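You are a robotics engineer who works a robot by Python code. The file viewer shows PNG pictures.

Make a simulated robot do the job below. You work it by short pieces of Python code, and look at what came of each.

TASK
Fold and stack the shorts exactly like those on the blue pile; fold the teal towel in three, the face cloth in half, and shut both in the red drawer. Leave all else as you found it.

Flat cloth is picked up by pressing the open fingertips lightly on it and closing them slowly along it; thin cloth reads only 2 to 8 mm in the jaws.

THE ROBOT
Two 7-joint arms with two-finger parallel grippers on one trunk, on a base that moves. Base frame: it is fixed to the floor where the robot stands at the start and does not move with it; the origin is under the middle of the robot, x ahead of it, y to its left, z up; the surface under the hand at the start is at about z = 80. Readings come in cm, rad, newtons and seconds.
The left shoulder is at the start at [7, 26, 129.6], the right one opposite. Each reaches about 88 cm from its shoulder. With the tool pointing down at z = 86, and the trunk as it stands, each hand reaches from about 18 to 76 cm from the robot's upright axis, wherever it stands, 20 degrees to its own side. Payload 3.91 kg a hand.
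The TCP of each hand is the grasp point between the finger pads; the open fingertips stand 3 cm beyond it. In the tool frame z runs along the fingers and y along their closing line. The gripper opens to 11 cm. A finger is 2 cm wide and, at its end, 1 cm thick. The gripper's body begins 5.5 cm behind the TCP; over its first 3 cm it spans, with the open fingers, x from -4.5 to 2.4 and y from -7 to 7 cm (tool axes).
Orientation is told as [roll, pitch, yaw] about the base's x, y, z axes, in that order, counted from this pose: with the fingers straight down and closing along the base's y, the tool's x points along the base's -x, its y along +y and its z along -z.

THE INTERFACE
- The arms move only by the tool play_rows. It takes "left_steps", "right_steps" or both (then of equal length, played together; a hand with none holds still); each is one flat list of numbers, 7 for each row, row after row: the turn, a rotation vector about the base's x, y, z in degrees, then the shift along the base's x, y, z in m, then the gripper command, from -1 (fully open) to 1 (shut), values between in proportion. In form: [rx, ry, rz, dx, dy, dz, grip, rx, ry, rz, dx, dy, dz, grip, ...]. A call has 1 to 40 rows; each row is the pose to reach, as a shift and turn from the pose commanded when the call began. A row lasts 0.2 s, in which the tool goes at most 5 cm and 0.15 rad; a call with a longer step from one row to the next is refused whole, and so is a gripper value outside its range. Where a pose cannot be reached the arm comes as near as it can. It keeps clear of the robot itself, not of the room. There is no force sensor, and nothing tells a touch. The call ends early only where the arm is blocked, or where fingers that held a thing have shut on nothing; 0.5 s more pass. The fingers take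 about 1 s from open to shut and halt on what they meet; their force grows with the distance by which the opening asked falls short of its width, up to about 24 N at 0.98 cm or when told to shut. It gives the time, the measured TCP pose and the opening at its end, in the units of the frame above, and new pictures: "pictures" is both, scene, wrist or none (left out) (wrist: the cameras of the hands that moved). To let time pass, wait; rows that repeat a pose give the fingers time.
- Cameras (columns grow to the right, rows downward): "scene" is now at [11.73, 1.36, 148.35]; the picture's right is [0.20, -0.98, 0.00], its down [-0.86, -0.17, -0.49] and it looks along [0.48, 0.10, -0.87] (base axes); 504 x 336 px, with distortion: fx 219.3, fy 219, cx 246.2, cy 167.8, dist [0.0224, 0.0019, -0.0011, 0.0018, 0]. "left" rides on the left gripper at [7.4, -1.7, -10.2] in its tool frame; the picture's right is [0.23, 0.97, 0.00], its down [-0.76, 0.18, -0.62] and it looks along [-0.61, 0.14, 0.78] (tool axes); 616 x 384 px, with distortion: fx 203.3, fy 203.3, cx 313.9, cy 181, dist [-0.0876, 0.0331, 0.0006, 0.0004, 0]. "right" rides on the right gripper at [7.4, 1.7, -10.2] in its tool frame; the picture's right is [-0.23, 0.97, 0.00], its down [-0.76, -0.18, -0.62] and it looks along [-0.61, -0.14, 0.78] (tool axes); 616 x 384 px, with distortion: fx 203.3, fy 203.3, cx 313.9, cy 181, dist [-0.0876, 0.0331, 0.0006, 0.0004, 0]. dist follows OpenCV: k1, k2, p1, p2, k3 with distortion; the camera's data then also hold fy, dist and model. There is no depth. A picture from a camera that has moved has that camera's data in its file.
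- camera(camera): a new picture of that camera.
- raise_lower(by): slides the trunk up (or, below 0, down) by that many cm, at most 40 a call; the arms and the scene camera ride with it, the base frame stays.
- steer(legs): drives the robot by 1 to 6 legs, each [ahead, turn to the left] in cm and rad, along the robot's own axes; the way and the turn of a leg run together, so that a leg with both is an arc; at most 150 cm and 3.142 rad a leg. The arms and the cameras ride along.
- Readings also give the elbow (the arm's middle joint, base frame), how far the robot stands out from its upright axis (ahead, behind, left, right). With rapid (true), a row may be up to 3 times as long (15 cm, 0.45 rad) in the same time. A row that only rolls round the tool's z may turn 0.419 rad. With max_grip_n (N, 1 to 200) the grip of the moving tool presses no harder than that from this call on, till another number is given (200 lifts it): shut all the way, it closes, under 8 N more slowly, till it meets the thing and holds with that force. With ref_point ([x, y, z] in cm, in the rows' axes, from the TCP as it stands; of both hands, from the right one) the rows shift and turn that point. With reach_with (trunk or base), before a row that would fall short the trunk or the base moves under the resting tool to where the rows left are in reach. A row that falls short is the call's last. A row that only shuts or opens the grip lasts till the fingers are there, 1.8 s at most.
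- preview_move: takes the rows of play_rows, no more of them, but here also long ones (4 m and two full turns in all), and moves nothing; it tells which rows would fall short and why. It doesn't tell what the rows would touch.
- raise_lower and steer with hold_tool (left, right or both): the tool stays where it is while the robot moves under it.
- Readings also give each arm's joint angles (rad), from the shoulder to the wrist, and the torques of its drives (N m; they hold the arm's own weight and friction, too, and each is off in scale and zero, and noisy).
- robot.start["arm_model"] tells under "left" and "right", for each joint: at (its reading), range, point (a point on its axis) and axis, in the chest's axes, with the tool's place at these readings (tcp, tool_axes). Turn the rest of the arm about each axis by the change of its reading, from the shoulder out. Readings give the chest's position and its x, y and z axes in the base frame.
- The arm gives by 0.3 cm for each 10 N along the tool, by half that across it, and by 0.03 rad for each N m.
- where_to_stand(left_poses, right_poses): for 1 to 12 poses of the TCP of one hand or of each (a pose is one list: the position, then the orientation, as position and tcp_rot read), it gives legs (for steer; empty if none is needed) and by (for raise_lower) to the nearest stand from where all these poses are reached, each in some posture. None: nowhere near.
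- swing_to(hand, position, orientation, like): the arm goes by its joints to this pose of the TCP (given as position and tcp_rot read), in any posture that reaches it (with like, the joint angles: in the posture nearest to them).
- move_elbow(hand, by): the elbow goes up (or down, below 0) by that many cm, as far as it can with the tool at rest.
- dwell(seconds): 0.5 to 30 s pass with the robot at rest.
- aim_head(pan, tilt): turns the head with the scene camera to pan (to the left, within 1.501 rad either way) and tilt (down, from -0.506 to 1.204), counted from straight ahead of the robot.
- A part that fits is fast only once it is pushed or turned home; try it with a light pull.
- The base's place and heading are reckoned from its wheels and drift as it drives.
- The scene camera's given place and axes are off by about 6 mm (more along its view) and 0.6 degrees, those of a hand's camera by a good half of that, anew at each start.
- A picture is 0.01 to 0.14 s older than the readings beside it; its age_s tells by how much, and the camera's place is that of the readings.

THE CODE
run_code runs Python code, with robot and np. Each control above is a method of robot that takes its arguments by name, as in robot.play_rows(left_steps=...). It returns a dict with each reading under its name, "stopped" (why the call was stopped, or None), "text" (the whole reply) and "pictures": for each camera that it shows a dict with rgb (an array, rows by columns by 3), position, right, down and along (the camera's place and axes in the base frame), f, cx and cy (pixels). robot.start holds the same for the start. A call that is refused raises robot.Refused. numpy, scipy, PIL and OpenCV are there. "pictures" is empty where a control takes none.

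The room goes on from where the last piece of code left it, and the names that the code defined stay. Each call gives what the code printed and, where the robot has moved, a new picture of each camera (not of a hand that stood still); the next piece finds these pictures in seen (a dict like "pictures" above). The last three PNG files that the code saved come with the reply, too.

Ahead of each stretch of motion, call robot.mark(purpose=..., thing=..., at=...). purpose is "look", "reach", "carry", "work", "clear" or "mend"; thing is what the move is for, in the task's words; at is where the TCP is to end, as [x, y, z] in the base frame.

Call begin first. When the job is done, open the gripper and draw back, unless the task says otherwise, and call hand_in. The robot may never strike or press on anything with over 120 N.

Request:
begin()

```text
The code runs in /workdir/runs/start0.
t: 0.0
left_position: [44.15, 11.94, 84.05]
left_tcp_rot: [0.002, 0.002, 0.002]
left_width: 11.0
left_joint angles: [0.183, -0.059, -0.372, 1.806, 0.028, -2.0, 0.353]
left_joint torques: [8.79, -3.12, 1.32, 8.12, -0.07, 0.25, 0.17]
left_elbow: [16.7, 22.7, 93.0]
right_position: [35.47, -15.43, 82.73]
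right_tcp_rot: [-0.002, 0.0, 0.002]
right_width: 11.0
right_joint angles: [-0.056, 0.01, -0.342, 2.058, -0.024, -2.004, 0.363]
right_joint torques: [9.58, -3.13, -0.12, 5.94, -0.03, -0.04, -0.02]
right_elbow: [7.8, -25.4, 91.6]
trunk travel left (down, up): [-80.6, 13.4]
robot x, y, heading: [0.27, 0.09, -0.001]
stands out: [49.0, 28.0, 32.0, 32.0]
chest position: [0.01, -0.0, 129.56]
chest axes: [[1.0, 0.0, -0.0001], [0.0, 1.0, 0.0], [0.0001, 0.0, 1.0]]
head pan, tilt: [0.201, 1.063]
at 0 s; pictures: scene, right, left
```

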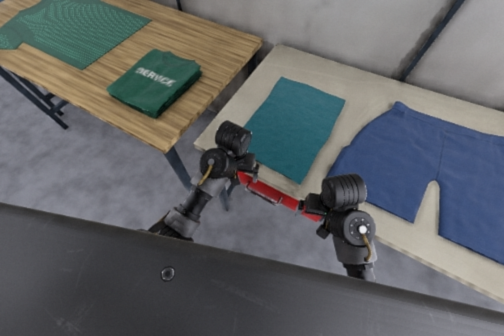

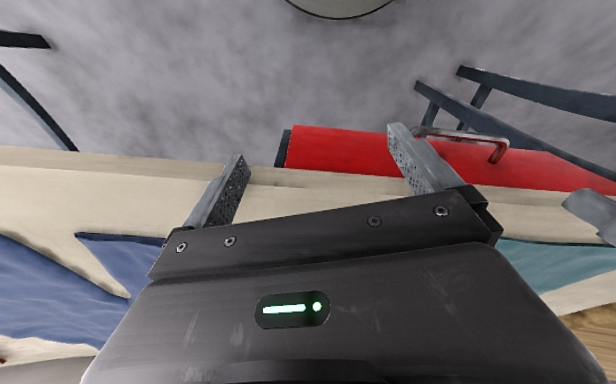

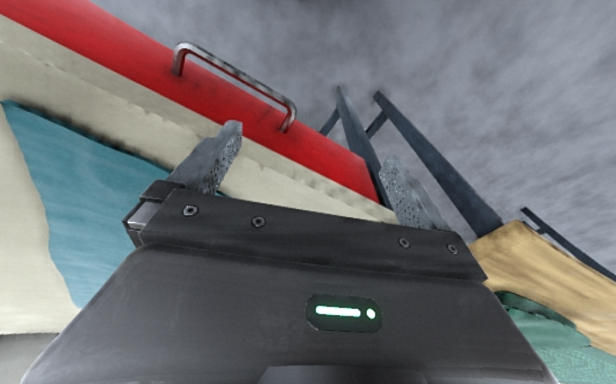

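```python
import json, os
print(os.getcwd())
s=robot.start
for k,v in s.items():
    if k=='pictures':
        for c,p in v.items():
            print(c,{kk:(vv if kk!='rgb' else vv.shape) for kk,vv in p.items()})
    else: print(k,v)
print([m for m in dir(robot) if not m.startswith('_')])
```

```text
/workdir/runs/start0
stopped None
text t: 0.0
left_position: [44.15, 11.94, 84.05]
left_tcp_rot: [0.002, 0.002, 0.002]
left_width: 11.0
left_joint angles: [0.183, -0.059, -0.372, 1.806, 0.028, -2.0, 0.353]
left_joint torques: [8.79, -3.12, 1.32, 8.12, -0.07, 0.25, 0.17]
left_elbow: [16.7, 22.7, 93.0]
right_position: [35.47, -15.43, 82.73]
right_tcp_rot: [-0.002, 0.0, 0.002]
right_width: 11.0
right_joint angles: [-0.056, 0.01, -0.342, 2.058, -0.024, -2.004, 0.363]
right_joint torques: [9.58, -3.13, -0.12, 5.94, -0.03, -0.04, -0.02]
right_elbow: [7.8, -25.4, 91.6]
trunk travel left (down, up): [-80.6, 13.4]
robot x, y, heading: [0.27, 0.09, -0.001]
stands out: [49.0, 28.0, 32.0, 32.0]
chest position: [0.01, -0.0, 129.56]
chest axes: [[1.0, 0.0, -0.0001], [0.0, 1.0, 0.0], [0.0001, 0.0, 1.0]]
head pan, tilt: [0.201, 1.063]
t 0.0
left_position [44.15, 11.94, 84.05]
left_tcp_rot [0.002, 0.002, 0.002]
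left_width 11.0
left_joint angles [0.183, -0.059, -0.372, 1.806, 0.028, -2.0, 0.353]
left_joint torques [8.79, -3.12, 1.32, 8.12, -0.07, 0.25, 0.17]
left_elbow [16.7, 22.7, 93.0]
right_position [35.47, -15.43, 82.73]
right_tcp_rot [-0.002, 0.0, 0.002]
right_width 11.0
right_joint angles [-0.056, 0.01, -0.342, 2.058, -0.024, -2.004, 0.363]
right_joint torques [9.58, -3.13, -0.12, 5.94, -0.03, -0.04, -0.02]
right_elbow [7.8, -25.4, 91.6]
trunk travel left (down, up) [-80.6, 13.4]
robot x, y, heading [0.27, 0.09, -0.001]
stands out [49.0, 28.0, 32.0, 32.0]
chest position [0.01, -0.0, 129.56]
chest axes [[1.0, 0.0, -0.0001], [0.0, 1.0, 0.0], [0.0001, 0.0, 1.0]]
head pan, tilt [0.201, 1.063]
scene {'position': array([ 11.73,   1.36, 148.35]), 'right': array([ 0.1989, -0.98  ,  0.    ]), 'down': array([-0.8561, -0.1737, -0.4867]), 'along': array([ 0.477 ,  0.0968, -0.8735]), 'f': 219.3, 'cx': 246.2, 'cy': 167.8, 'fy': 219.0, 'dist': array([ 0.0224,  0.0019, -0.0011,  0.0018,  0.    ]), 'model': 'radial', 'age_s': 0.119, 'rgb': (336, 504, 3)}
right {'position': array([ 28.09, -13.64,  92.95]), 'right': array([ 0.2251,  0.9744, -0.0019]), 'down': array([ 0.7628, -0.175 ,  0.6226]), 'along': array([ 0.6063, -0.1416, -0.7826]), 'f': 203.3, 'cx': 313.9, 'cy': 181.0, 'fy': 203.3, 'dist': array([-0.0876,  0.0331,  0.0006,  0.0004,  0.    ]), 'model': 'radial', 'age_s': 0.119, 'rgb': (384, 616, 3)}
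left {'position': array([36.83, 10.14, 94.42]), 'right': array([-0.2292,  0.9734,  0.0021]), 'down': array([0.7621, 0.178 , 0.6225]), 'along': array([ 0.6056,  0.1442, -0.7826]), 'f': 203.3, 'cx': 313.9, 'cy': 181.0, 'fy': 203.3, 'dist': array([-0.0876,  0.0331,  0.0006,  0.0004,  0.    ]), 'model': 'radial', 'age_s': 0.104, 'rgb': (384, 616, 3)}
arm_model {'left': {'at': [0.18413, -0.05899, -0.37228, 1.80624, 0.02775, -2.0005, 0.35238], 'range': [[-1.15192, 2.96706], [-0.40143, 2.56563], [-2.56563, 2.56563], [0.03491, 2.51327], [-1.46608, 1.46608], [-2.00713, 2.00713], [-3.00197, 3.00197]], 'point': [[6.99, 18.78, 0.01], [6.99, 26.02, 0.01], [9.06, 25.35, -11.13], [16.73, 22.66, -36.53], [37.53, 14.34, -29.71], [44.15, 11.91, -26.49], [44.15, 11.92, -31.99]], 'axis': [[0.0, -1.0, 0.0], [0.9831, 0.0, 0.1832], [-0.1828, 0.059, 0.9814], [-0.3677, -0.9299, -0.0126], [-0.3905, 0.142, 0.9096], [-0.3441, -0.9389, -0.0011], [0.0008, -0.0015, 1.0]], 'slides': [False, False, False, False, False, False, False], 'tcp': [44.14, 11.94, -45.49], 'tool_axes': [[-1.0, -0.0011, 0.0008], [-0.0011, 1.0, 0.0015], [-0.0008, 0.0015, -1.0]]}, 'right': {'at': [-0.05585, 0.01065, -0.34261, 2.05844, -0.02478, -2.00364, 0.3639], 'range': [[-1.15192, 2.96706], [-0.40143, 2.56563], [-2.56563, 2.56563], [0.03491, 2.51327], [-1.46608, 1.46608], [-2.00713, 2.00713], [-3.00197, 3.00197]], 'point': [[6.99, -18.78, 0.01], [6.99, -26.01, 0.01], [6.35, -26.13, -11.33], [7.79, -25.37, -37.94], [28.89, -17.91, -31.05], [35.46, -15.39, -27.81], [35.46, -15.4, -33.31]], 'axis': [[0.0, -1.0, 0.0], [-0.9984, 0.0, 0.0558], [-0.0558, -0.0106, -0.9984], [0.336, -0.9418, -0.0087], [0.3913, 0.148, -0.9083], [0.3572, -0.934, 0.0017], [-0.0004, -0.0019, -1.0]], 'slides': [False, False, False, False, False, False, False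], 'tcp': [35.46, -15.43, -46.81], 'tool_axes': [[-1.0, -0.0014, 0.0004], [-0.0014, 1.0, -0.0019], [-0.0004, -0.0019, -1.0]]}}
['Refused', 'start']
at 0 s; pictures: none, as the robot has not moved
```

```python
import cv2
from PIL import Image
from scipy.spatial.transform import Rotation as Rot
def save(p,name,s=2,crop=None):
    im=p['rgb'] if isinstance(p,dict) else p
    if crop is not None:
        x0,y0,x1,y1=crop; im=im[y0:y1,x0:x1]
    im=cv2.resize(np.ascontiguousarray(im),None,fx=s,fy=s,interpolation=cv2.INTER_CUBIC)
    Image.fromarray(im).save(name)
def KD(p):
    K=np.array([[p['f'],0,p['cx']],[0,p.get('fy',p['f']),p['cy']],[0,0,1.]])
    return K,np.array(p['dist'],float)
def RM(p):
    R=np.array([p['right'],p['down'],p['along']],float)
    u,_,vt=np.linalg.svd(R); return u@vt
def ray(p,u,v):
    K,D=KD(p)
    x=cv2.undistortPointsIter(np.array([[[u,v]]],float),K,D,None,None,(3,50,1e-9))[0,0]
    d=RM(p).T@np.array([x[0],x[1],1.]); return np.array(p['position'],float),d/np.linalg.norm(d)
def bp(p,u,v,z):
    o,d=ray(p,u,v); return o+d*(z-o[2])/d[2]
def proj(p,P):
    P=np.atleast_2d(np.array(P,float)); K,D=KD(p)
    X=(P-np.array(p['position']))@RM(p).T
    x=X[:,0]/X[:,2]; y=X[:,1]/X[:,2]; r2=x*x+y*y
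    k1,k2,p1,p2,k3=D
    f=1+k1*r2+k2*r2**2+k3*r2**3
    xd=x*f+2*p1*x*y+p2*(r2+2*x*x); yd=y*f+p1*(r2+2*y*y)+2*p2*x*y
    uv=np.stack([K[0,0]*xd+K[0,2],K[1,1]*yd+K[1,2]],1)
    uv[X[:,2]<=0.1]=-1e4
    return uv
def tri(obs):
    A=np.zeros((3,3));b=np.zeros(3)
    for p,u,v in obs:
        o,d=ray(p,u,v);M=np.eye(3)-np.outer(d,d);A+=M;b+=M@o
    X=np.linalg.solve(A,b)
    return X,[np.round(proj(p,X)[0]-[u,v],1) for p,u,v in obs]
P={}
P['s0']=robot.start['pictures']['scene'];P['l0']=robot.start['pictures']['left'];P['r0']=robot.start['pictures']['right']
robot.mark(purpose='look',thing='shorts, blue pile, face cloth',at=[44.15,11.94,84.05])
r=robot.aim_head(pan=-0.6,tilt=0.85);P['s1']=r['pictures']['scene'];save(P['s1'],'a.png')
print(r['text'])
save(P['s0'],'b.png')
```

```text
t: 1.5
left_position: [44.15, 11.94, 84.05]
left_tcp_rot: [0.002, 0.002, 0.002]
left_width: 11.0
left_joint angles: [0.183, -0.059, -0.372, 1.806, 0.028, -2.0, 0.353]
left_joint torques: [8.14, -3.19, 1.07, 8.33, -0.08, 0.23, 0.15]
left_elbow: [16.7, 22.7, 93.0]
right_position: [35.47, -15.43, 82.74]
right_tcp_rot: [-0.002, 0.0, 0.002]
right_width: 11.0
right_joint angles: [-0.056, 0.01, -0.342, 2.058, -0.024, -2.004, 0.363]
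right_joint torques: [9.56, -3.13, -0.11, 5.98, -0.02, -0.04, -0.03]
right_elbow: [7.8, -25.4, 91.6]
trunk travel left (down, up): [-80.6, 13.4]
robot x, y, heading: [0.27, 0.09, -0.001]
stands out: [49.0, 28.0, 32.0, 32.0]
chest position: [0.01, -0.0, 129.56]
chest axes: [[1.0, 0.0, -0.0001], [0.0, 1.0, 0.0], [0.0001, 0.0, 1.0]]
head pan, tilt: [-0.597, 0.852]
at 2 s; pictures: scene, a.png, b.png
```

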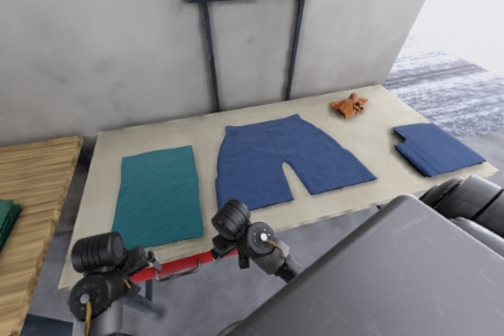

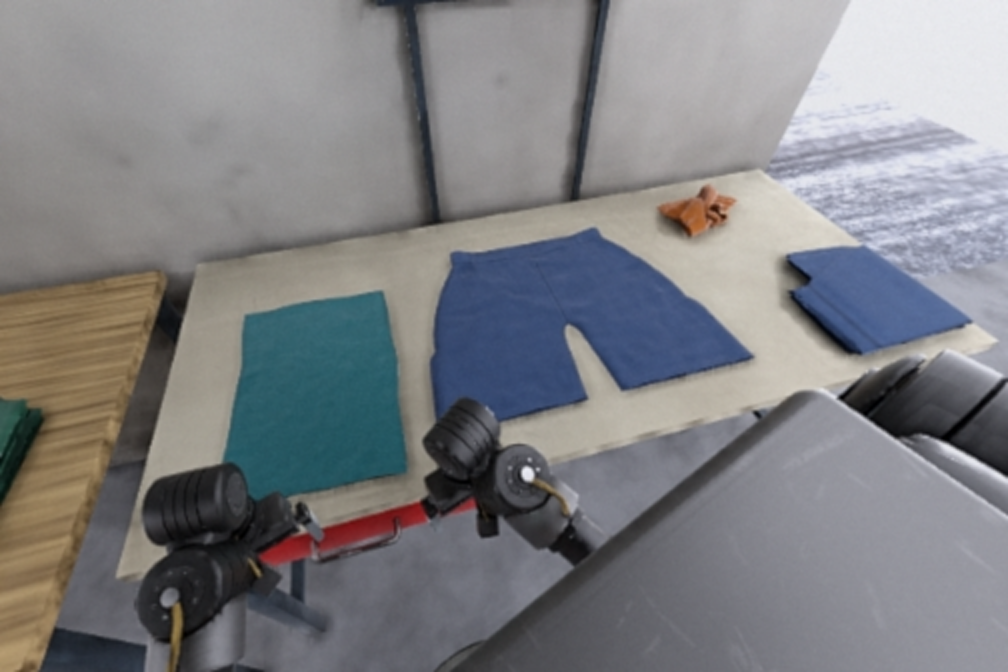

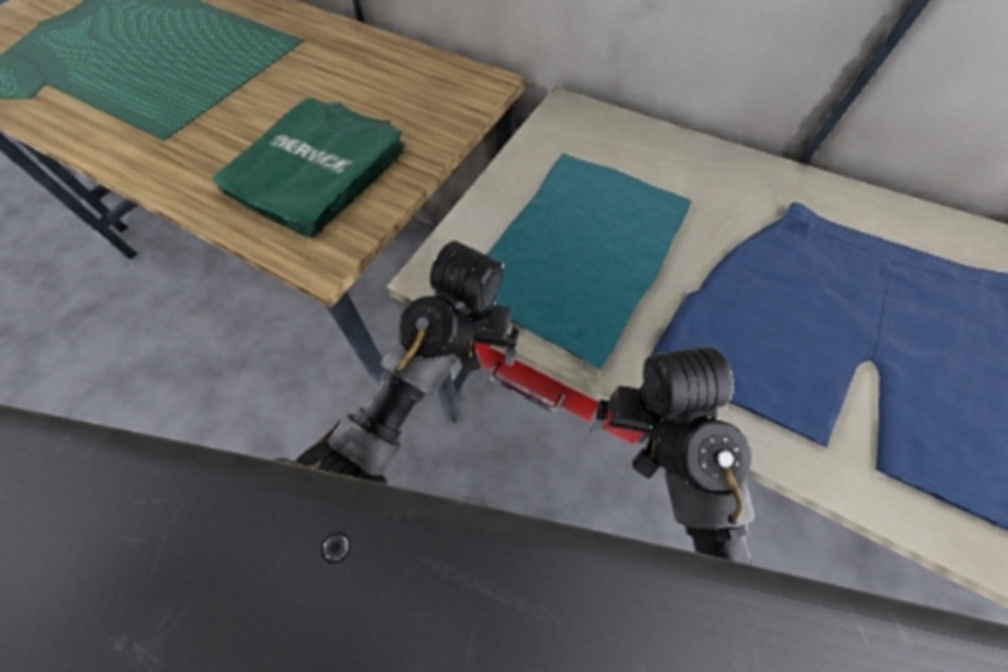

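```python
r=robot.aim_head(pan=-1.15,tilt=0.6);P['s2']=r['pictures']['scene'];save(P['s2'],'a.png')
save(P['s2'],'c.png',5,(150,90,350,230))
r=robot.aim_head(pan=0.9,tilt=0.6);P['s3']=r['pictures']['scene'];save(P['s3'],'b.png')
```

```text
at 5 s; pictures: scene, a.png, c.png, b.png
```

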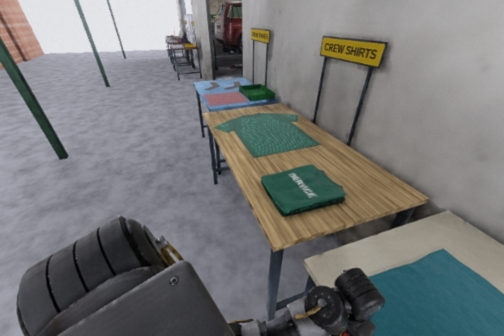

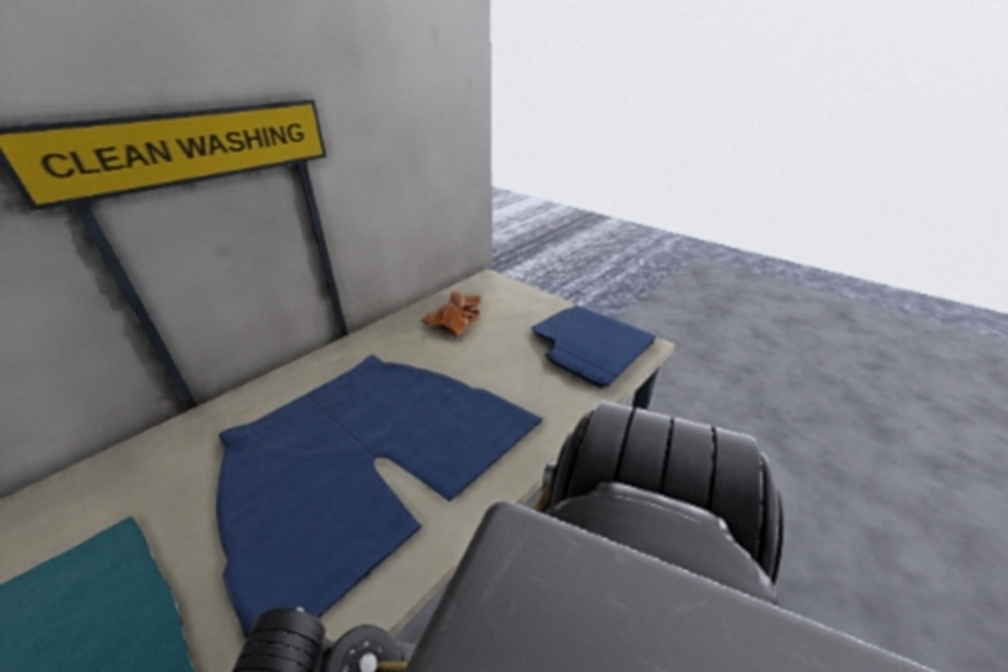

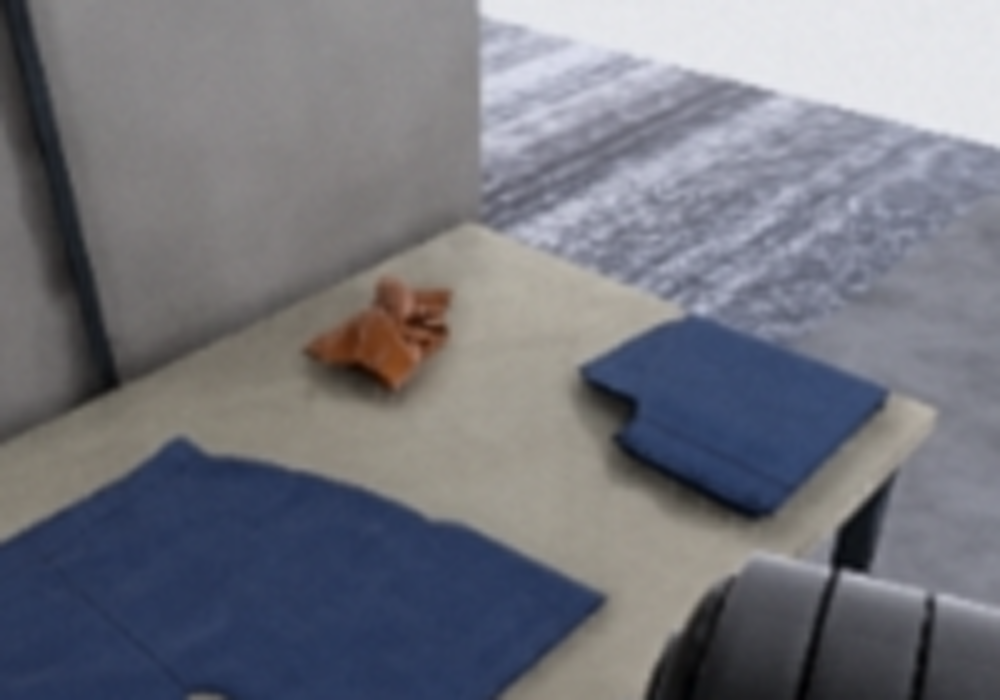

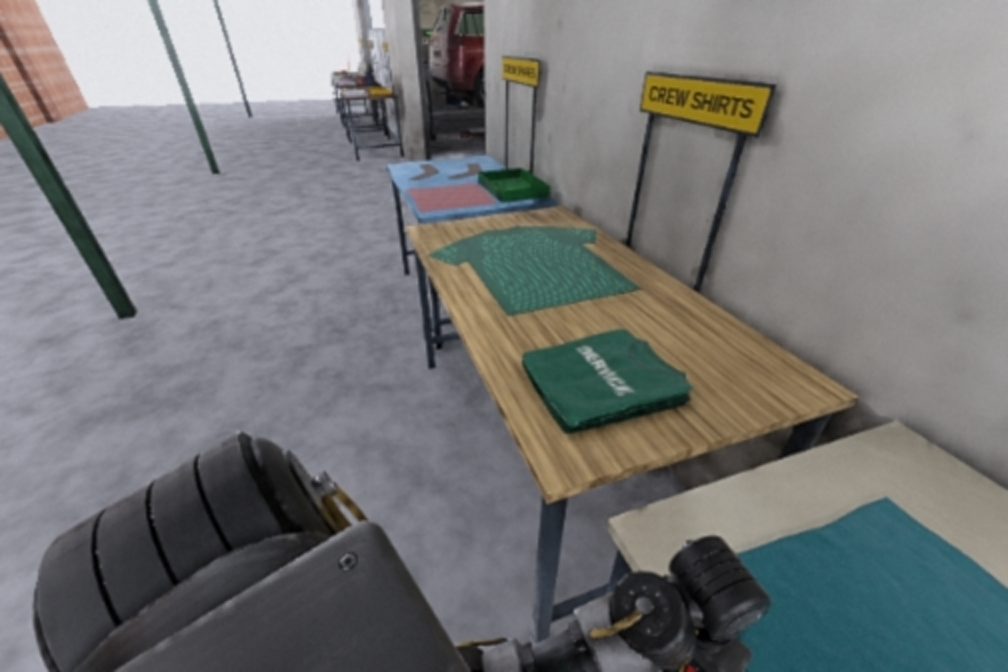

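```python
h=lambda x:(x+0.5)/2-0.5
print(tri([(P['l0'],3,101),(P['s1'],h(405),h(473)),(P['s0'],h(600),h(368))]))
print(tri([(P['r0'],75,234),(P['s1'],h(586),h(399)),(P['s0'],h(827),h(446))]))
print(tri([(P['r0'],130,298),(P['s1'],h(568),h(325)),(P['s0'],h(868),h(361))]))
save(P['l0'],'a.png',2);save(P['r0'],'b.png',2)
def top(p,z,x0,x1,y0,y1,s=5,name=None,grid=10,T=None):
    # image up = +x, image right = -y
    xs=x1-(np.arange(int((x1-x0)*s))+.5)/s; ys=y1-(np.arange(int((y1-y0)*s))+.5)/s
    X,Y=np.meshgrid(xs,ys,indexing='ij')
    pts=np.stack([X.ravel(),Y.ravel(),np.full(X.size,z)],1)
    if T is not None: pts=T(pts)
    uv=proj(p,pts).astype(np.float32)
    Xc=(pts-np.array(p['position']))@RM(p).T
    bad=np.hypot(Xc[:,0],Xc[:,1])>2.1*Xc[:,2]; uv[bad]=-1e4
    im=cv2.remap(p['rgb'],uv[:,0].reshape(X.shape),uv[:,1].reshape(X.shape),cv2.INTER_CUBIC)
    im=np.ascontiguousarray(im)
    if grid:
        ov=im.copy()
        for x in np.arange(np.ceil(x0/grid)*grid,x1,grid):
            r_=int((x1-x)*s); cv2.line(ov,(0,r_),(im.shape[1],r_),(255,255,0),1)
        for y in np.arange(np.ceil(y0/grid)*grid,y1,grid):
            c=int((y1-y)*s); cv2.line(ov,(c,0),(c,im.shape[0]),(255,255,0),1)
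        im=cv2.addWeighted(ov,.35,im,.65,0)
        for x in np.arange(np.ceil(x0/grid)*grid,x1,grid):
            cv2.putText(im,'%g'%x,(2,int((x1-x)*s)-2),0,.4,(255,0,0),1)
        for y in np.arange(np.ceil(y0/grid)*grid,y1,grid):
            cv2.putText(im,'%g'%y,(int((y1-y)*s)+2,12),0,.4,(255,0,0),1)
    if name: Image.fromarray(im).save(name)
    return im
```

```text
(array([ 46.11952335, -10.09596189,  79.84895516]), [array([-0.9,  0.5]), array([-0.2, -1.3]), array([-0.7,  1.2])])
(array([ 40.21257771, -45.49144035,  79.16887991]), [array([-0.8,  0.1]), array([ 0.1, -1.1]), array([-1.3,  0.7])])
(array([ 57.23591334, -54.8962852 ,  79.03406725]), [array([-3.1, -1.1]), array([-1.2, -0.9]), array([-0.4,  0.6])])
at 5 s; pictures: a.png, b.png
```

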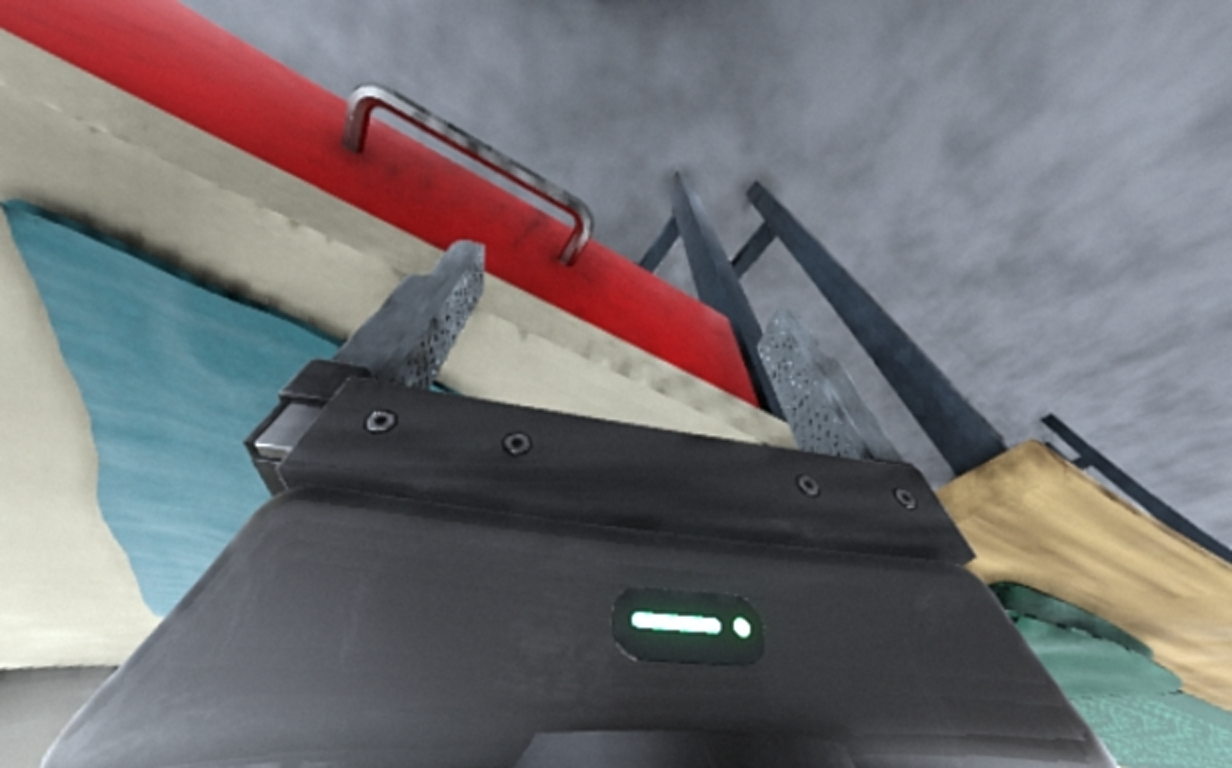

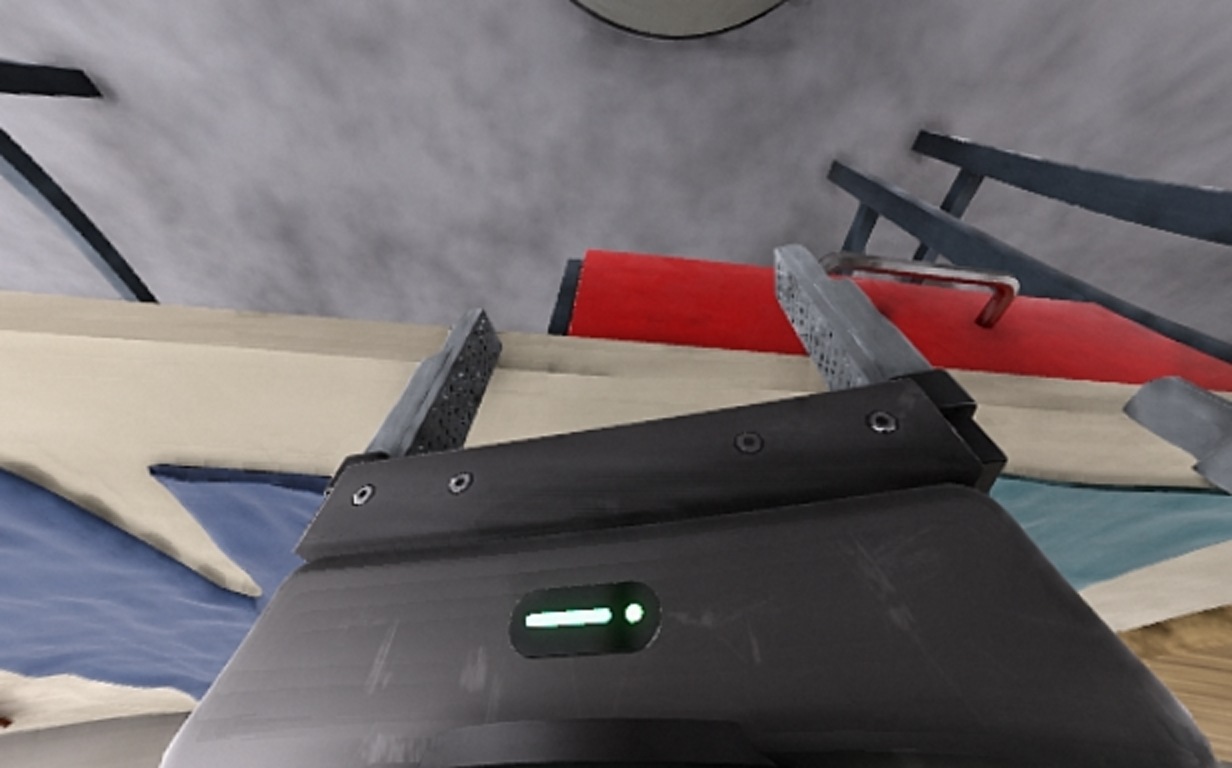

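```python
top(P['s1'],79.6,0,120,-170,50,5,'a.png');top(P['s2'],79.6,0,120,-170,50,5,'b.png');top(P['s0'],79.6,0,120,-100,80,5,'c.png')
```

```text
at 5 s; pictures: a.png, b.png, c.png
```

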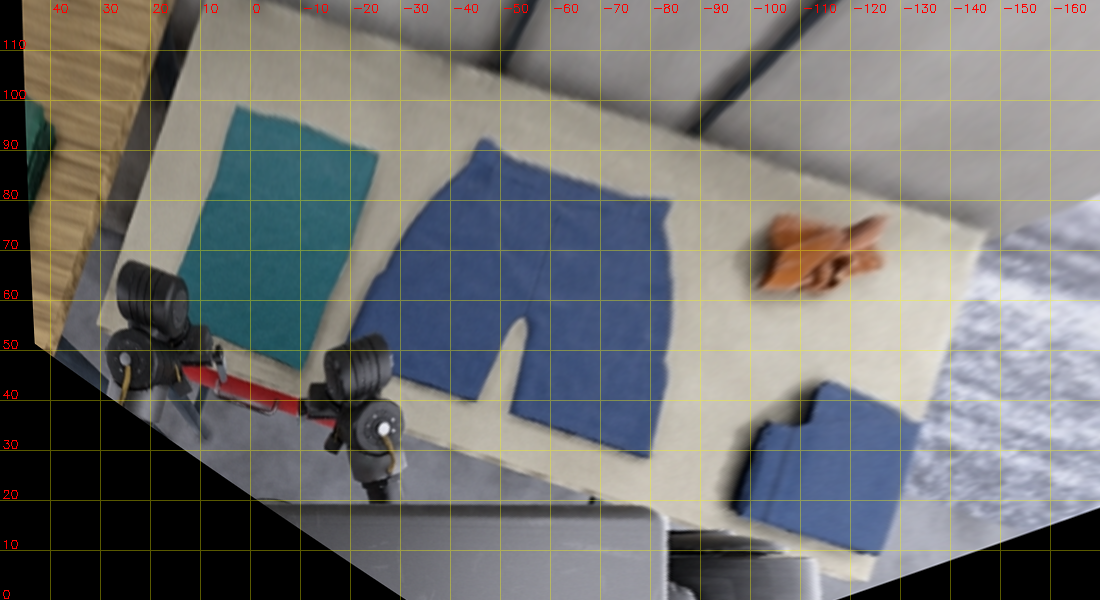

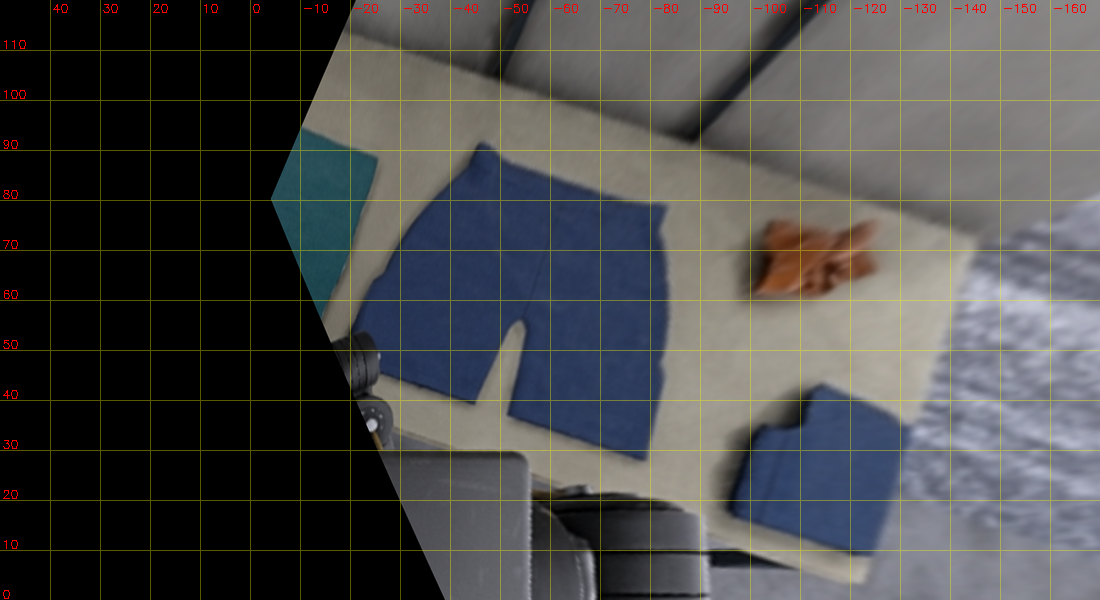

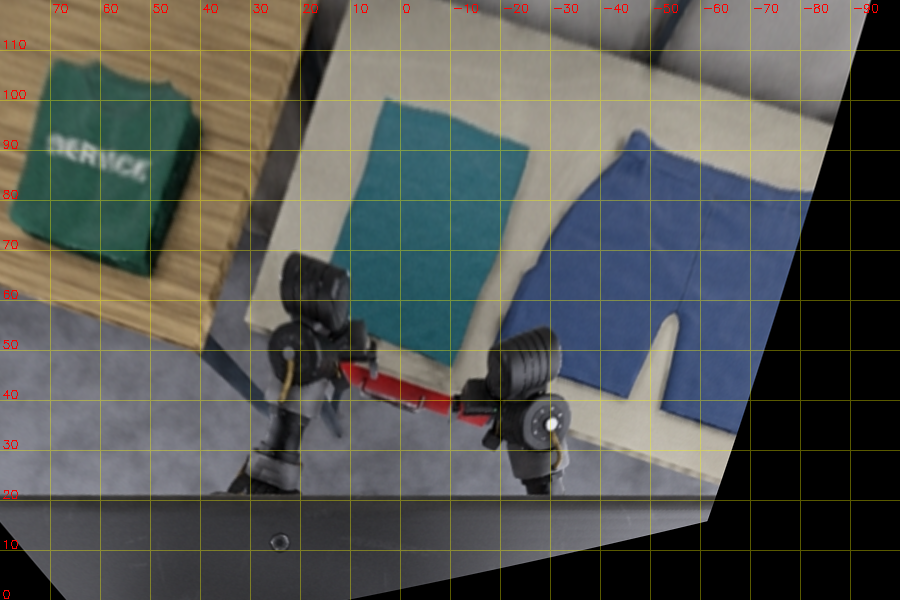

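```python
from scipy.optimize import least_squares
TH=-0.321
def T2B(p,th=None):
    th=TH if th is None else th
    p=np.array(p,float);c,s=np.cos(th),np.sin(th);q=p.copy()
    q[...,0]=c*p[...,0]-s*p[...,1];q[...,1]=s*p[...,0]+c*p[...,1];return q
def B2T(p): return T2B(p,-TH)
def corr(p,w,t=(0,0,0)):
    R=RM(p);q=dict(p);R2=Rot.from_rotvec(w).as_matrix()@R
    q['right'],q['down'],q['along']=R2;q['position']=np.array(p['position'])+R.T@np.array(t,float);return q
def feat(im):
    f=im.astype(np.float32)+4
    g=np.log(f[...,0]); return g
def patchmatch(pa,pb,pts,z=79.6,half=5,s=6):
    out=[]
    for (x,y) in pts:
        A=top(pa,z,x-half,x+half,y-half,y+half,s,grid=0);B=top(pb,z,x-half-4,x+half+4,y-half-4,y+half+4,s,grid=0)
        if (A.sum(2)==0).any() or (B.sum(2)==0).mean()>.05: continue
        m=cv2.matchTemplate(feat(B),feat(A),cv2.TM_CCOEFF_NORMED);i,j=np.unravel_index(m.argmax(),m.shape)
        if m.max()<.95 or min(i,j)==0 or max(i,j)==m.shape[0]-1: continue
        di=.5*(m[i-1,j]-m[i+1,j])/(m[i-1,j]-2*m[i,j]+m[i+1,j]);dj=.5*(m[i,j-1]-m[i,j+1])/(m[i,j-1]-2*m[i,j]+m[i,j+1])
        xb=x+4-(i+di)/s;yb=y+4-(j+dj)/s
        out.append((proj(pa,[x,y,z])[0],proj(pb,[xb,yb,z])[0],(x,y),m.max()))
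    return out
pts=[(99,3),(89,-25),(46.5,-10),(92,-47),(80,-84),(40,-45),(37.5,-52),(56,-54),(28.5,-80),(43,-114),(35,-103),(9,-126),(74,-147),(55,30),(62,-102),(122,9)]
M=[]
for a,b in [('s1','s0'),('s1','s2'),('s1','s3'),('s0','s3'),('s0','s2')]:
    o=patchmatch(P[a],P[b],pts);print(a,b,[(m[2],round(float(m[3]),3)) for m in o]);M+=[(a,b,m[0],m[1]) for m in o]
def res(x):
    Q={k:corr(P[k],x[:3],x[3:6]) for k in ['s0','s1','s2','s3']}
    e=[proj(Q[b],bp(Q[a],*ua,79.6))[0]-ub for a,b,ua,ub in M]
    return np.r_[np.ravel(e),x[3:6]/0.6*.4]
print(np.std(res(np.zeros(6))))
f=least_squares(res,np.zeros(6),loss='soft_l1',f_scale=.5);print(np.degrees(f.x[:3]),f.x[3:],np.std(f.fun));print(np.round(f.fun,1))
```

```text
s1 s0 [((99, 3), 0.998), ((89, -25), 0.997), ((92, -47), 0.988), ((40, -45), 0.995), ((37.5, -52), 0.994), ((56, -54), 0.985)]
s1 s2 [((89, -25), 0.996), ((92, -47), 0.99), ((80, -84), 0.997), ((40, -45), 0.995), ((37.5, -52), 0.996), ((56, -54), 0.991), ((28.5, -80), 0.997), ((43, -114), 0.984), ((35, -103), 0.966), ((62, -102), 0.986)]
s1 s3 [((99, 3), 0.997), ((122, 9), 0.961)]
s0 s3 [((99, 3), 0.997)]
s0 s2 [((89, -25), 0.997), ((92, -47), 0.989), ((40, -45), 0.996), ((37.5, -52), 0.994), ((56, -54), 0.99)]
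1.5787682695988605
[ 0.20383713  0.58144553 -0.24884106] [ 0.11035419 -0.08011012  0.09623378] 0.23929505669921455
[-0.  -0.1 -0.2 -0.  -0.   0.2 -0.3  0.1  0.7  0.4  0.1 -0.5 -0.3  0.3
  0.6 -0.3  0.  -0.  -0.1  0.2  0.2 -0.   0.1  0.1  0.3  0.1 -0.1 -0.2
 -0.1 -0.1  0.3 -0.3 -0.1 -0.1  0.   0.2 -0.1  0.1 -0.1  0.1  0.5 -0.5
 -0.1 -0.1 -0.3  0.3  0.2  0.2  0.1 -0.1  0.1]
at 5 s; pictures: none, as the robot has not moved
```

```python
CAL=f.x.copy()
def cs(p): return corr(p,CAL[:3],CAL[3:6])
print(tri([(P['l0'],3,101),(cs(P['s1']),h(405),h(473)),(cs(P['s0']),h(600),h(368))]))
print(tri([(P['r0'],74.5,233.5),(cs(P['s1']),h(586),h(399)),(cs(P['s0']),h(827),h(446))]))
top(cs(P['s1']),79.6,35,120,-125,55,7,'a.png',T=T2B)
a=top(cs(P['s1']),82,35,85,-125,-75,12,T=T2B);b=top(cs(P['s2']),82,35,85,-125,-75,12,T=T2B)
Image.fromarray(np.clip(np.hstack([a,b])*1.4,0,255).astype(np.uint8)).save('b.png')
for z in (10,20,30,40): print(z,[np.round(np.hypot(*bp(P['r0'],u,v,z)[:2]),1) for u,v in [(285,0),(310,14),(340,19),(370,13),(393,0)]])
```

```text
(array([45.78818929, -9.34700322, 80.37789207]), [array([-0.4,  0.6]), array([ 0.2, -0.5]), array([-0.5,  0.4])])
(array([ 39.79818225, -44.18134079,  79.72032912]), [array([0.6, 0.9]), array([ 0.7, -0.1]), array([-0.9, -0.1])])
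10 [np.float64(28.6), np.float64(28.4), np.float64(28.4), np.float64(28.9), np.float64(29.4)]
20 [np.float64(28.7), np.float64(28.7), np.float64(28.7), np.float64(28.6), np.float64(28.4)]
30 [np.float64(28.8), np.float64(29.1), np.float64(28.9), np.float64(28.4), np.float64(27.7)]
40 [np.float64(29.0), np.float64(29.4), np.float64(29.2), np.float64(28.4), np.float64(27.4)]
at 5 s; pictures: a.png, b.png
```

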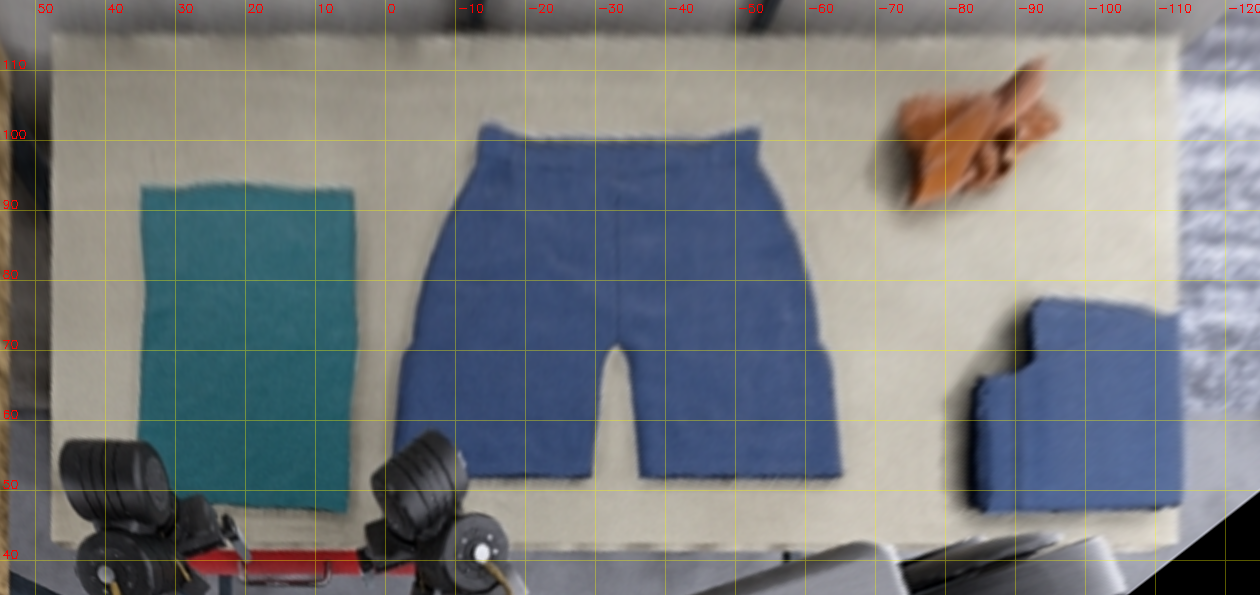

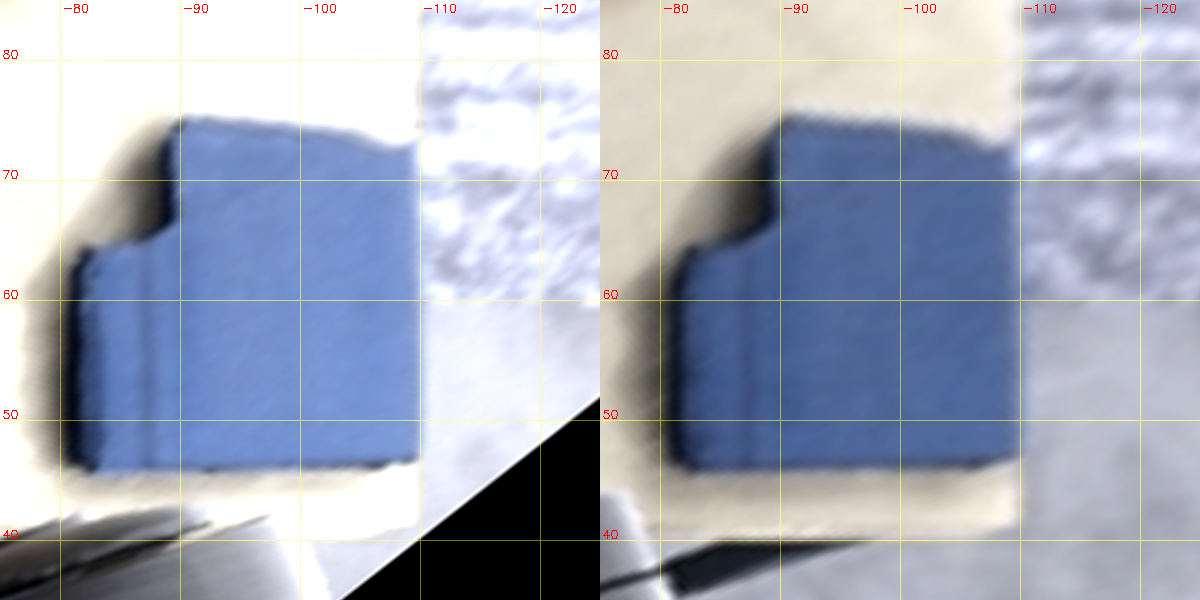

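```python
AM=robot.start['arm_model']
def rv(ax,a):
    x,y,z=ax;c,s=np.cos(a),np.sin(a);C=1-c
    return np.array([[c+x*x*C,x*y*C-z*s,x*z*C+y*s],[y*x*C+z*s,c+y*y*C,y*z*C-x*s],[z*x*C-y*s,z*y*C+x*s,c+z*z*C]])
MOD={}
for hnd in AM:
    m=AM[hnd];ax=np.array(m['axis']);ax/=np.linalg.norm(ax,axis=1)[:,None]
    MOD[hnd]=dict(at=np.array(m['at']),rng=np.array(m['range']),pt=np.array(m['point']),ax=ax,tcp=np.array(m['tcp']),R=np.array(m['tool_axes']).T)
def fk(hnd,q):
    m=MOD[hnd];R=np.eye(3);t=np.zeros(3);pts=[];axs=[]
    for i in range(7):
        pts.append(R@m['pt'][i]+t);axs.append(R@m['ax'][i])
        Ri=rv(m['ax'][i],q[i]-m['at'][i]);t=t+R@(m['pt'][i]-Ri@m['pt'][i]);R=R@Ri
    return R@m['tcp']+t,R@m['R'],np.array(pts),np.array(axs)
R0=np.diag([-1.,1,-1])
def rpy2R(r): return Rot.from_euler('xyz',r).as_matrix()@R0
def R2rpy(R): return Rot.from_matrix(R@R0).as_euler('xyz')
def ik(hnd,p,R,q0=None,it=120):
    m=MOD[hnd];q=(m['at'] if q0 is None else np.array(q0)).copy();lo,hi=m['rng'][:,0]+.02,m['rng'][:,1]-.02
    for k in range(it):
        t,Rc,pts,axs=fk(hnd,q);e=np.r_[(p-t)/30,Rot.from_matrix(R@Rc.T).as_rotvec()]
        if np.linalg.norm(e)<1e-3: break
        J=np.vstack([np.cross(axs,t-pts).T/30,axs.T])
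        for _ in range(3):
            dq=J.T@np.linalg.solve(J@J.T+.003*np.eye(6),e)
            bl=((q<=lo+1e-6)&(dq<0))|((q>=hi-1e-6)&(dq>0))
            if not bl.any(): break
            J[:,bl]=0
        n=np.abs(dq).max()
        q=np.clip(q+dq*min(1,.25/max(n,1e-9)),lo,hi)
    t,Rc,pts,axs=fk(hnd,q)
    return q,np.linalg.norm(p-t),np.linalg.norm(Rot.from_matrix(R@Rc.T).as_rotvec()),pts
def Rz(a): return rv((0,0,1),a)
def Ry(a): return rv((0,1,0),a)
def Rx(a): return rv((1,0,0),a)
D=np.radians
def chk(hnd,stand,p,R,cz=129.56,q0=None):
    # stand=(u,v,heading) and pose in table axes
    Rs=Rz(stand[2]);pc=Rs.T@(np.array(p,float)-[stand[0],stand[1],cz])
    q,ep,er,pts=ik(hnd,pc,Rs.T@R,q0)
    W=pts@Rs.T+[stand[0],stand[1],cz]
    return q,round(ep,1),round(er,2),W
for hnd in MOD:
    m=MOD[hnd];print(np.linalg.norm(m['pt'][3]-m['pt'][1]),np.linalg.norm(m['pt'][5]-m['pt'][3]))
np.set_printoptions(suppress=True,precision=2,linewidth=160)
for st in [(24,-28,D(-45)),(24,-33,D(-30)),(24,-35,D(-45))]:
  print(st)
  for hnd,p,R in [('left',(99,-52,82.5),Rz(D(-90))@R0),('left',(99,-52,82.5),Rz(D(-90))@Ry(D(20))@R0),('right',(54,-63.5,82.5),Rz(D(-90))@R0),('right',(54,-63.5,82.5),Rz(D(-90))@Ry(D(20))@R0),
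      ('left',(99,-14,84),Rz(D(-90))@Ry(D(-45))@R0),('right',(54,-2,84),Rz(D(-90))@Ry(D(-45))@R0)]:
    q,ep,er,W=chk(hnd,st,p,R);print(hnd,p,ep,er,q,W[3],W[5])
```

```text
37.96483636208643 31.116241739644586
37.963826203374175 31.110226614410898
(24, -28, np.float64(-0.7853981633974483))
left (99, -52, 82.5) 0.5 0.01 [ 1.07  0.14  0.08  0.18 -0.   -1.25 -0.94] [ 75.46 -34.93 114.25] [ 98.51 -51.65 101.69]
left (99, -52, 82.5) 3.9 0.05 [ 1.1   0.09 -0.23  0.14 -0.   -1.43 -0.79] [ 74.01 -37.37 115.12] [ 95.71 -55.51 102.14]
right (54, -63.5, 82.5) 0.0 0.0 [ 0.3  -0.13 -0.56  1.57  0.15 -1.9   1.21] [ 24.62 -56.16  94.64] [ 54.   -63.49 101.5 ]
right (54, -63.5, 82.5) 0.2 0.0 [ 0.3  -0.34 -0.09  1.46 -0.   -1.99  1.01] [ 29.08 -51.76  96.44] [ 54.03 -69.96 100.22]
left (99, -14, 84) 0.0 0.0 [ 0.66  0.36  1.5   1.07  0.04 -1.96 -2.17] [ 73.7  -18.   102.46] [98.98 -0.57 97.45]
right (54, -2, 84) 22.1 0.49 [ 0.1  -0.38 -1.82  1.44 -0.25 -1.99  2.74] [ 24.4  -41.31  95.67] [ 38.3  -13.86  98.81]
(24, -33, np.float64(-0.5235987755982988))
left (99, -52, 82.5) 3.6 0.03 [ 1.13 -0.07 -0.03  0.1  -0.   -1.2  -0.97] [ 72.4  -33.97 116.13] [ 95.65 -49.84 102.88]
left (99, -52, 82.5) 7.1 0.07 [ 1.02 -0.09 -0.36  0.35  0.   -1.53 -0.82] [ 70.01 -34.57 112.52] [ 92.64 -53.75 103.13]
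right (54, -63.5, 82.5) 0.0 0.0 [ 0.13  0.01 -0.5   1.85  0.18 -1.97  1.37] [ 24.39 -61.87  92.43] [ 54.  -63.5 101.5]
right (54, -63.5, 82.5) 1.3 0.04 [ 0.09 -0.3   0.03  1.77 -0.   -1.99  1.07] [ 28.19 -52.54  93.86] [ 53.76 -69.43  99.2 ]
left (99, -14, 84) 0.0 0.0 [ 0.78  0.31  1.3   0.79 -0.11 -1.81 -2.01] [ 72.21 -14.28 105.24] [98.99 -0.57 97.44]
right (54, -2, 84) 24.1 0.51 [ 0.16 -0.38 -1.66  1.41 -0.22 -1.99  2.81] [ 29.93 -46.88  95.98] [ 41.02 -18.11  98.91]
(24, -35, np.float64(-0.7853981633974483))
left (99, -52, 82.5) 0.0 0.0 [ 0.78  0.21  0.19  0.74 -0.26 -1.54 -0.81] [ 73.12 -35.53 105.46] [ 98.99 -52.   101.5 ]
left (99, -52, 82.5) 0.7 0.01 [ 1.09  0.16 -0.21  0.1  -0.   -1.4  -0.86] [ 75.6  -42.22 114.91] [ 98.36 -58.   100.7 ]
right (54, -63.5, 82.5) 0.0 0.0 [ 0.24 -0.15 -0.7   1.63  0.13 -1.91  1.38] [ 23.94 -60.76  94.13] [ 53.99 -63.48 101.51]
right (54, -63.5, 82.5) 0.0 0.0 [ 0.19 -0.34 -0.31  1.55  0.16 -1.99  1.03] [ 26.94 -55.61  95.44] [ 54.   -69.99 100.36]
left (99, -14, 84) 0.0 0.0 [ 0.6   0.51  1.6   0.93 -0.04 -1.96 -2.17] [ 74.89 -19.28 103.55] [98.99 -0.57 97.44]
right (54, -2, 84) 27.2 0.54 [ 0.06 -0.38 -1.89  1.47 -0.16 -1.99  2.72] [ 23.24 -47.23  95.55] [ 35.84 -19.18  99.79]
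at 5 s; pictures: none, as the robot has not moved
```

```python
import time
def marg(hnd,q):
    m=MOD[hnd];return min((q-m['rng'][:,0])[[0,1,2,4,5,6]].min(),(m['rng'][:,1]-q).min(),q[3]-0.25)
def ok(hnd,st,p,R,cz=129.56):
    q,ep,er,W=chk(hnd,st,p,R,cz);return (ep<.3 and er<.02),q,W
t0=time.time()
for name,poses in [('start',[('left',(99,-52,82.5),Rz(D(-90))@R0),('right',(54,-63.5,82.5),Rz(D(-90))@R0)]),
                   ('apex',[('left',(99,-33,100),Rz(D(-90))@Ry(D(-20))@R0),('right',(54,-33,110),Rz(D(-90))@Ry(D(-20))@R0)]),
                   ('end',[('left',(99,-15,84),Rz(D(-90))@Ry(D(-40))@R0),('right',(54,-3,84),Rz(D(-90))@Ry(D(-40))@R0)])]:
  for u in (24,):
    print(name,u)
    for hd in (-30,-45,-60,-75,-90):
        s=''
        for v in range(-50,45,5):
            a=[ok(hn,(u,v,D(hd)),p,R)[0] for hn,p,R in poses]
            s+=' %d'%v if all(a) else ''
        print(hd,s)
print(time.time()-t0)
```

```text
start 24
-30  -50 -45
-45  -50 -45 -40 -35 -30
-60  -50 -45 -40 -35 -30 -25 -20
-75 
-90 
apex 24
-30 
-45 
-60 
-75 
-90 
end 24
-30 
-45 
-60  20 25
-75 
-90 
9.519002437591553
at 5 s; pictures: none, as the robot has not moved
```

```python
def ok2(hnd,st,p,R,cz):
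    best=None
    for Rr in (R,R@Rz(np.pi)):
        q,ep,er,W=chk(hnd,st,p,Rr,cz)
        if ep<.4 and er<.03: return True
    return False
t0=time.time()
def scan(name,poses,hds,vs,u=24,cz=129.56):
    print(name,u,cz)
    for hd in hds:
        s=['','']
        for v in vs:
            for i,(hn,p,R) in enumerate(poses):
                if ok2(hn,(u,v,D(hd)),p,R,cz): s[i]+=' %d'%v
        print('  ',hd,poses[0][0],s[0],'|',poses[1][0],s[1])
for cz in (129.56,138):
    scan('end20',[('left',(99,-15,84),Rz(D(-90))@Ry(D(-25))@R0),('right',(54,-3,84),Rz(D(-90))@Ry(D(-25))@R0)],(-15,-30,-45,-60),range(-20,41,10),cz=cz)
    scan('apex',[('left',(99,-33,97),Rz(D(-90))@Ry(D(-0))@R0),('right',(54,-33,107),Rz(D(-90))@Ry(D(0))@R0)],(-15,-30,-45,-60),range(-50,11,10),cz=cz)
print(time.time()-t0)
```

```text
end20 24 129.56
   -15 left  -20 | right  40
   -30 left  -20 -10 0 | right  40
   -45 left  -20 -10 0 10 | right  30 40
   -60 left  -20 -10 0 10 20 | right  20 30 40
apex 24 129.56
   -15 left  -50 -40 -30 | right 
   -30 left  -30 -20 | right 
   -45 left  -10 | right 
   -60 left  0 | right 
end20 24 138
   -15 left  | right  0 10 20 30 40
   -30 left  -20 -10 | right  0 10 20 30 40
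   -45 left  -20 -10 0 | right  10 20 30 40
   -60 left  -20 -10 0 10 | right  20 30 40
apex 24 138
   -15 left  -50 -40 | right 
   -30 left  -50 -40 -30 -20 | right 
   -45 left  -50 -40 -30 -20 -10 | right 
   -60 left  -50 -30 -20 -10 0 | right 
6.9864184856414795
at 5 s; pictures: none, as the robot has not moved
```

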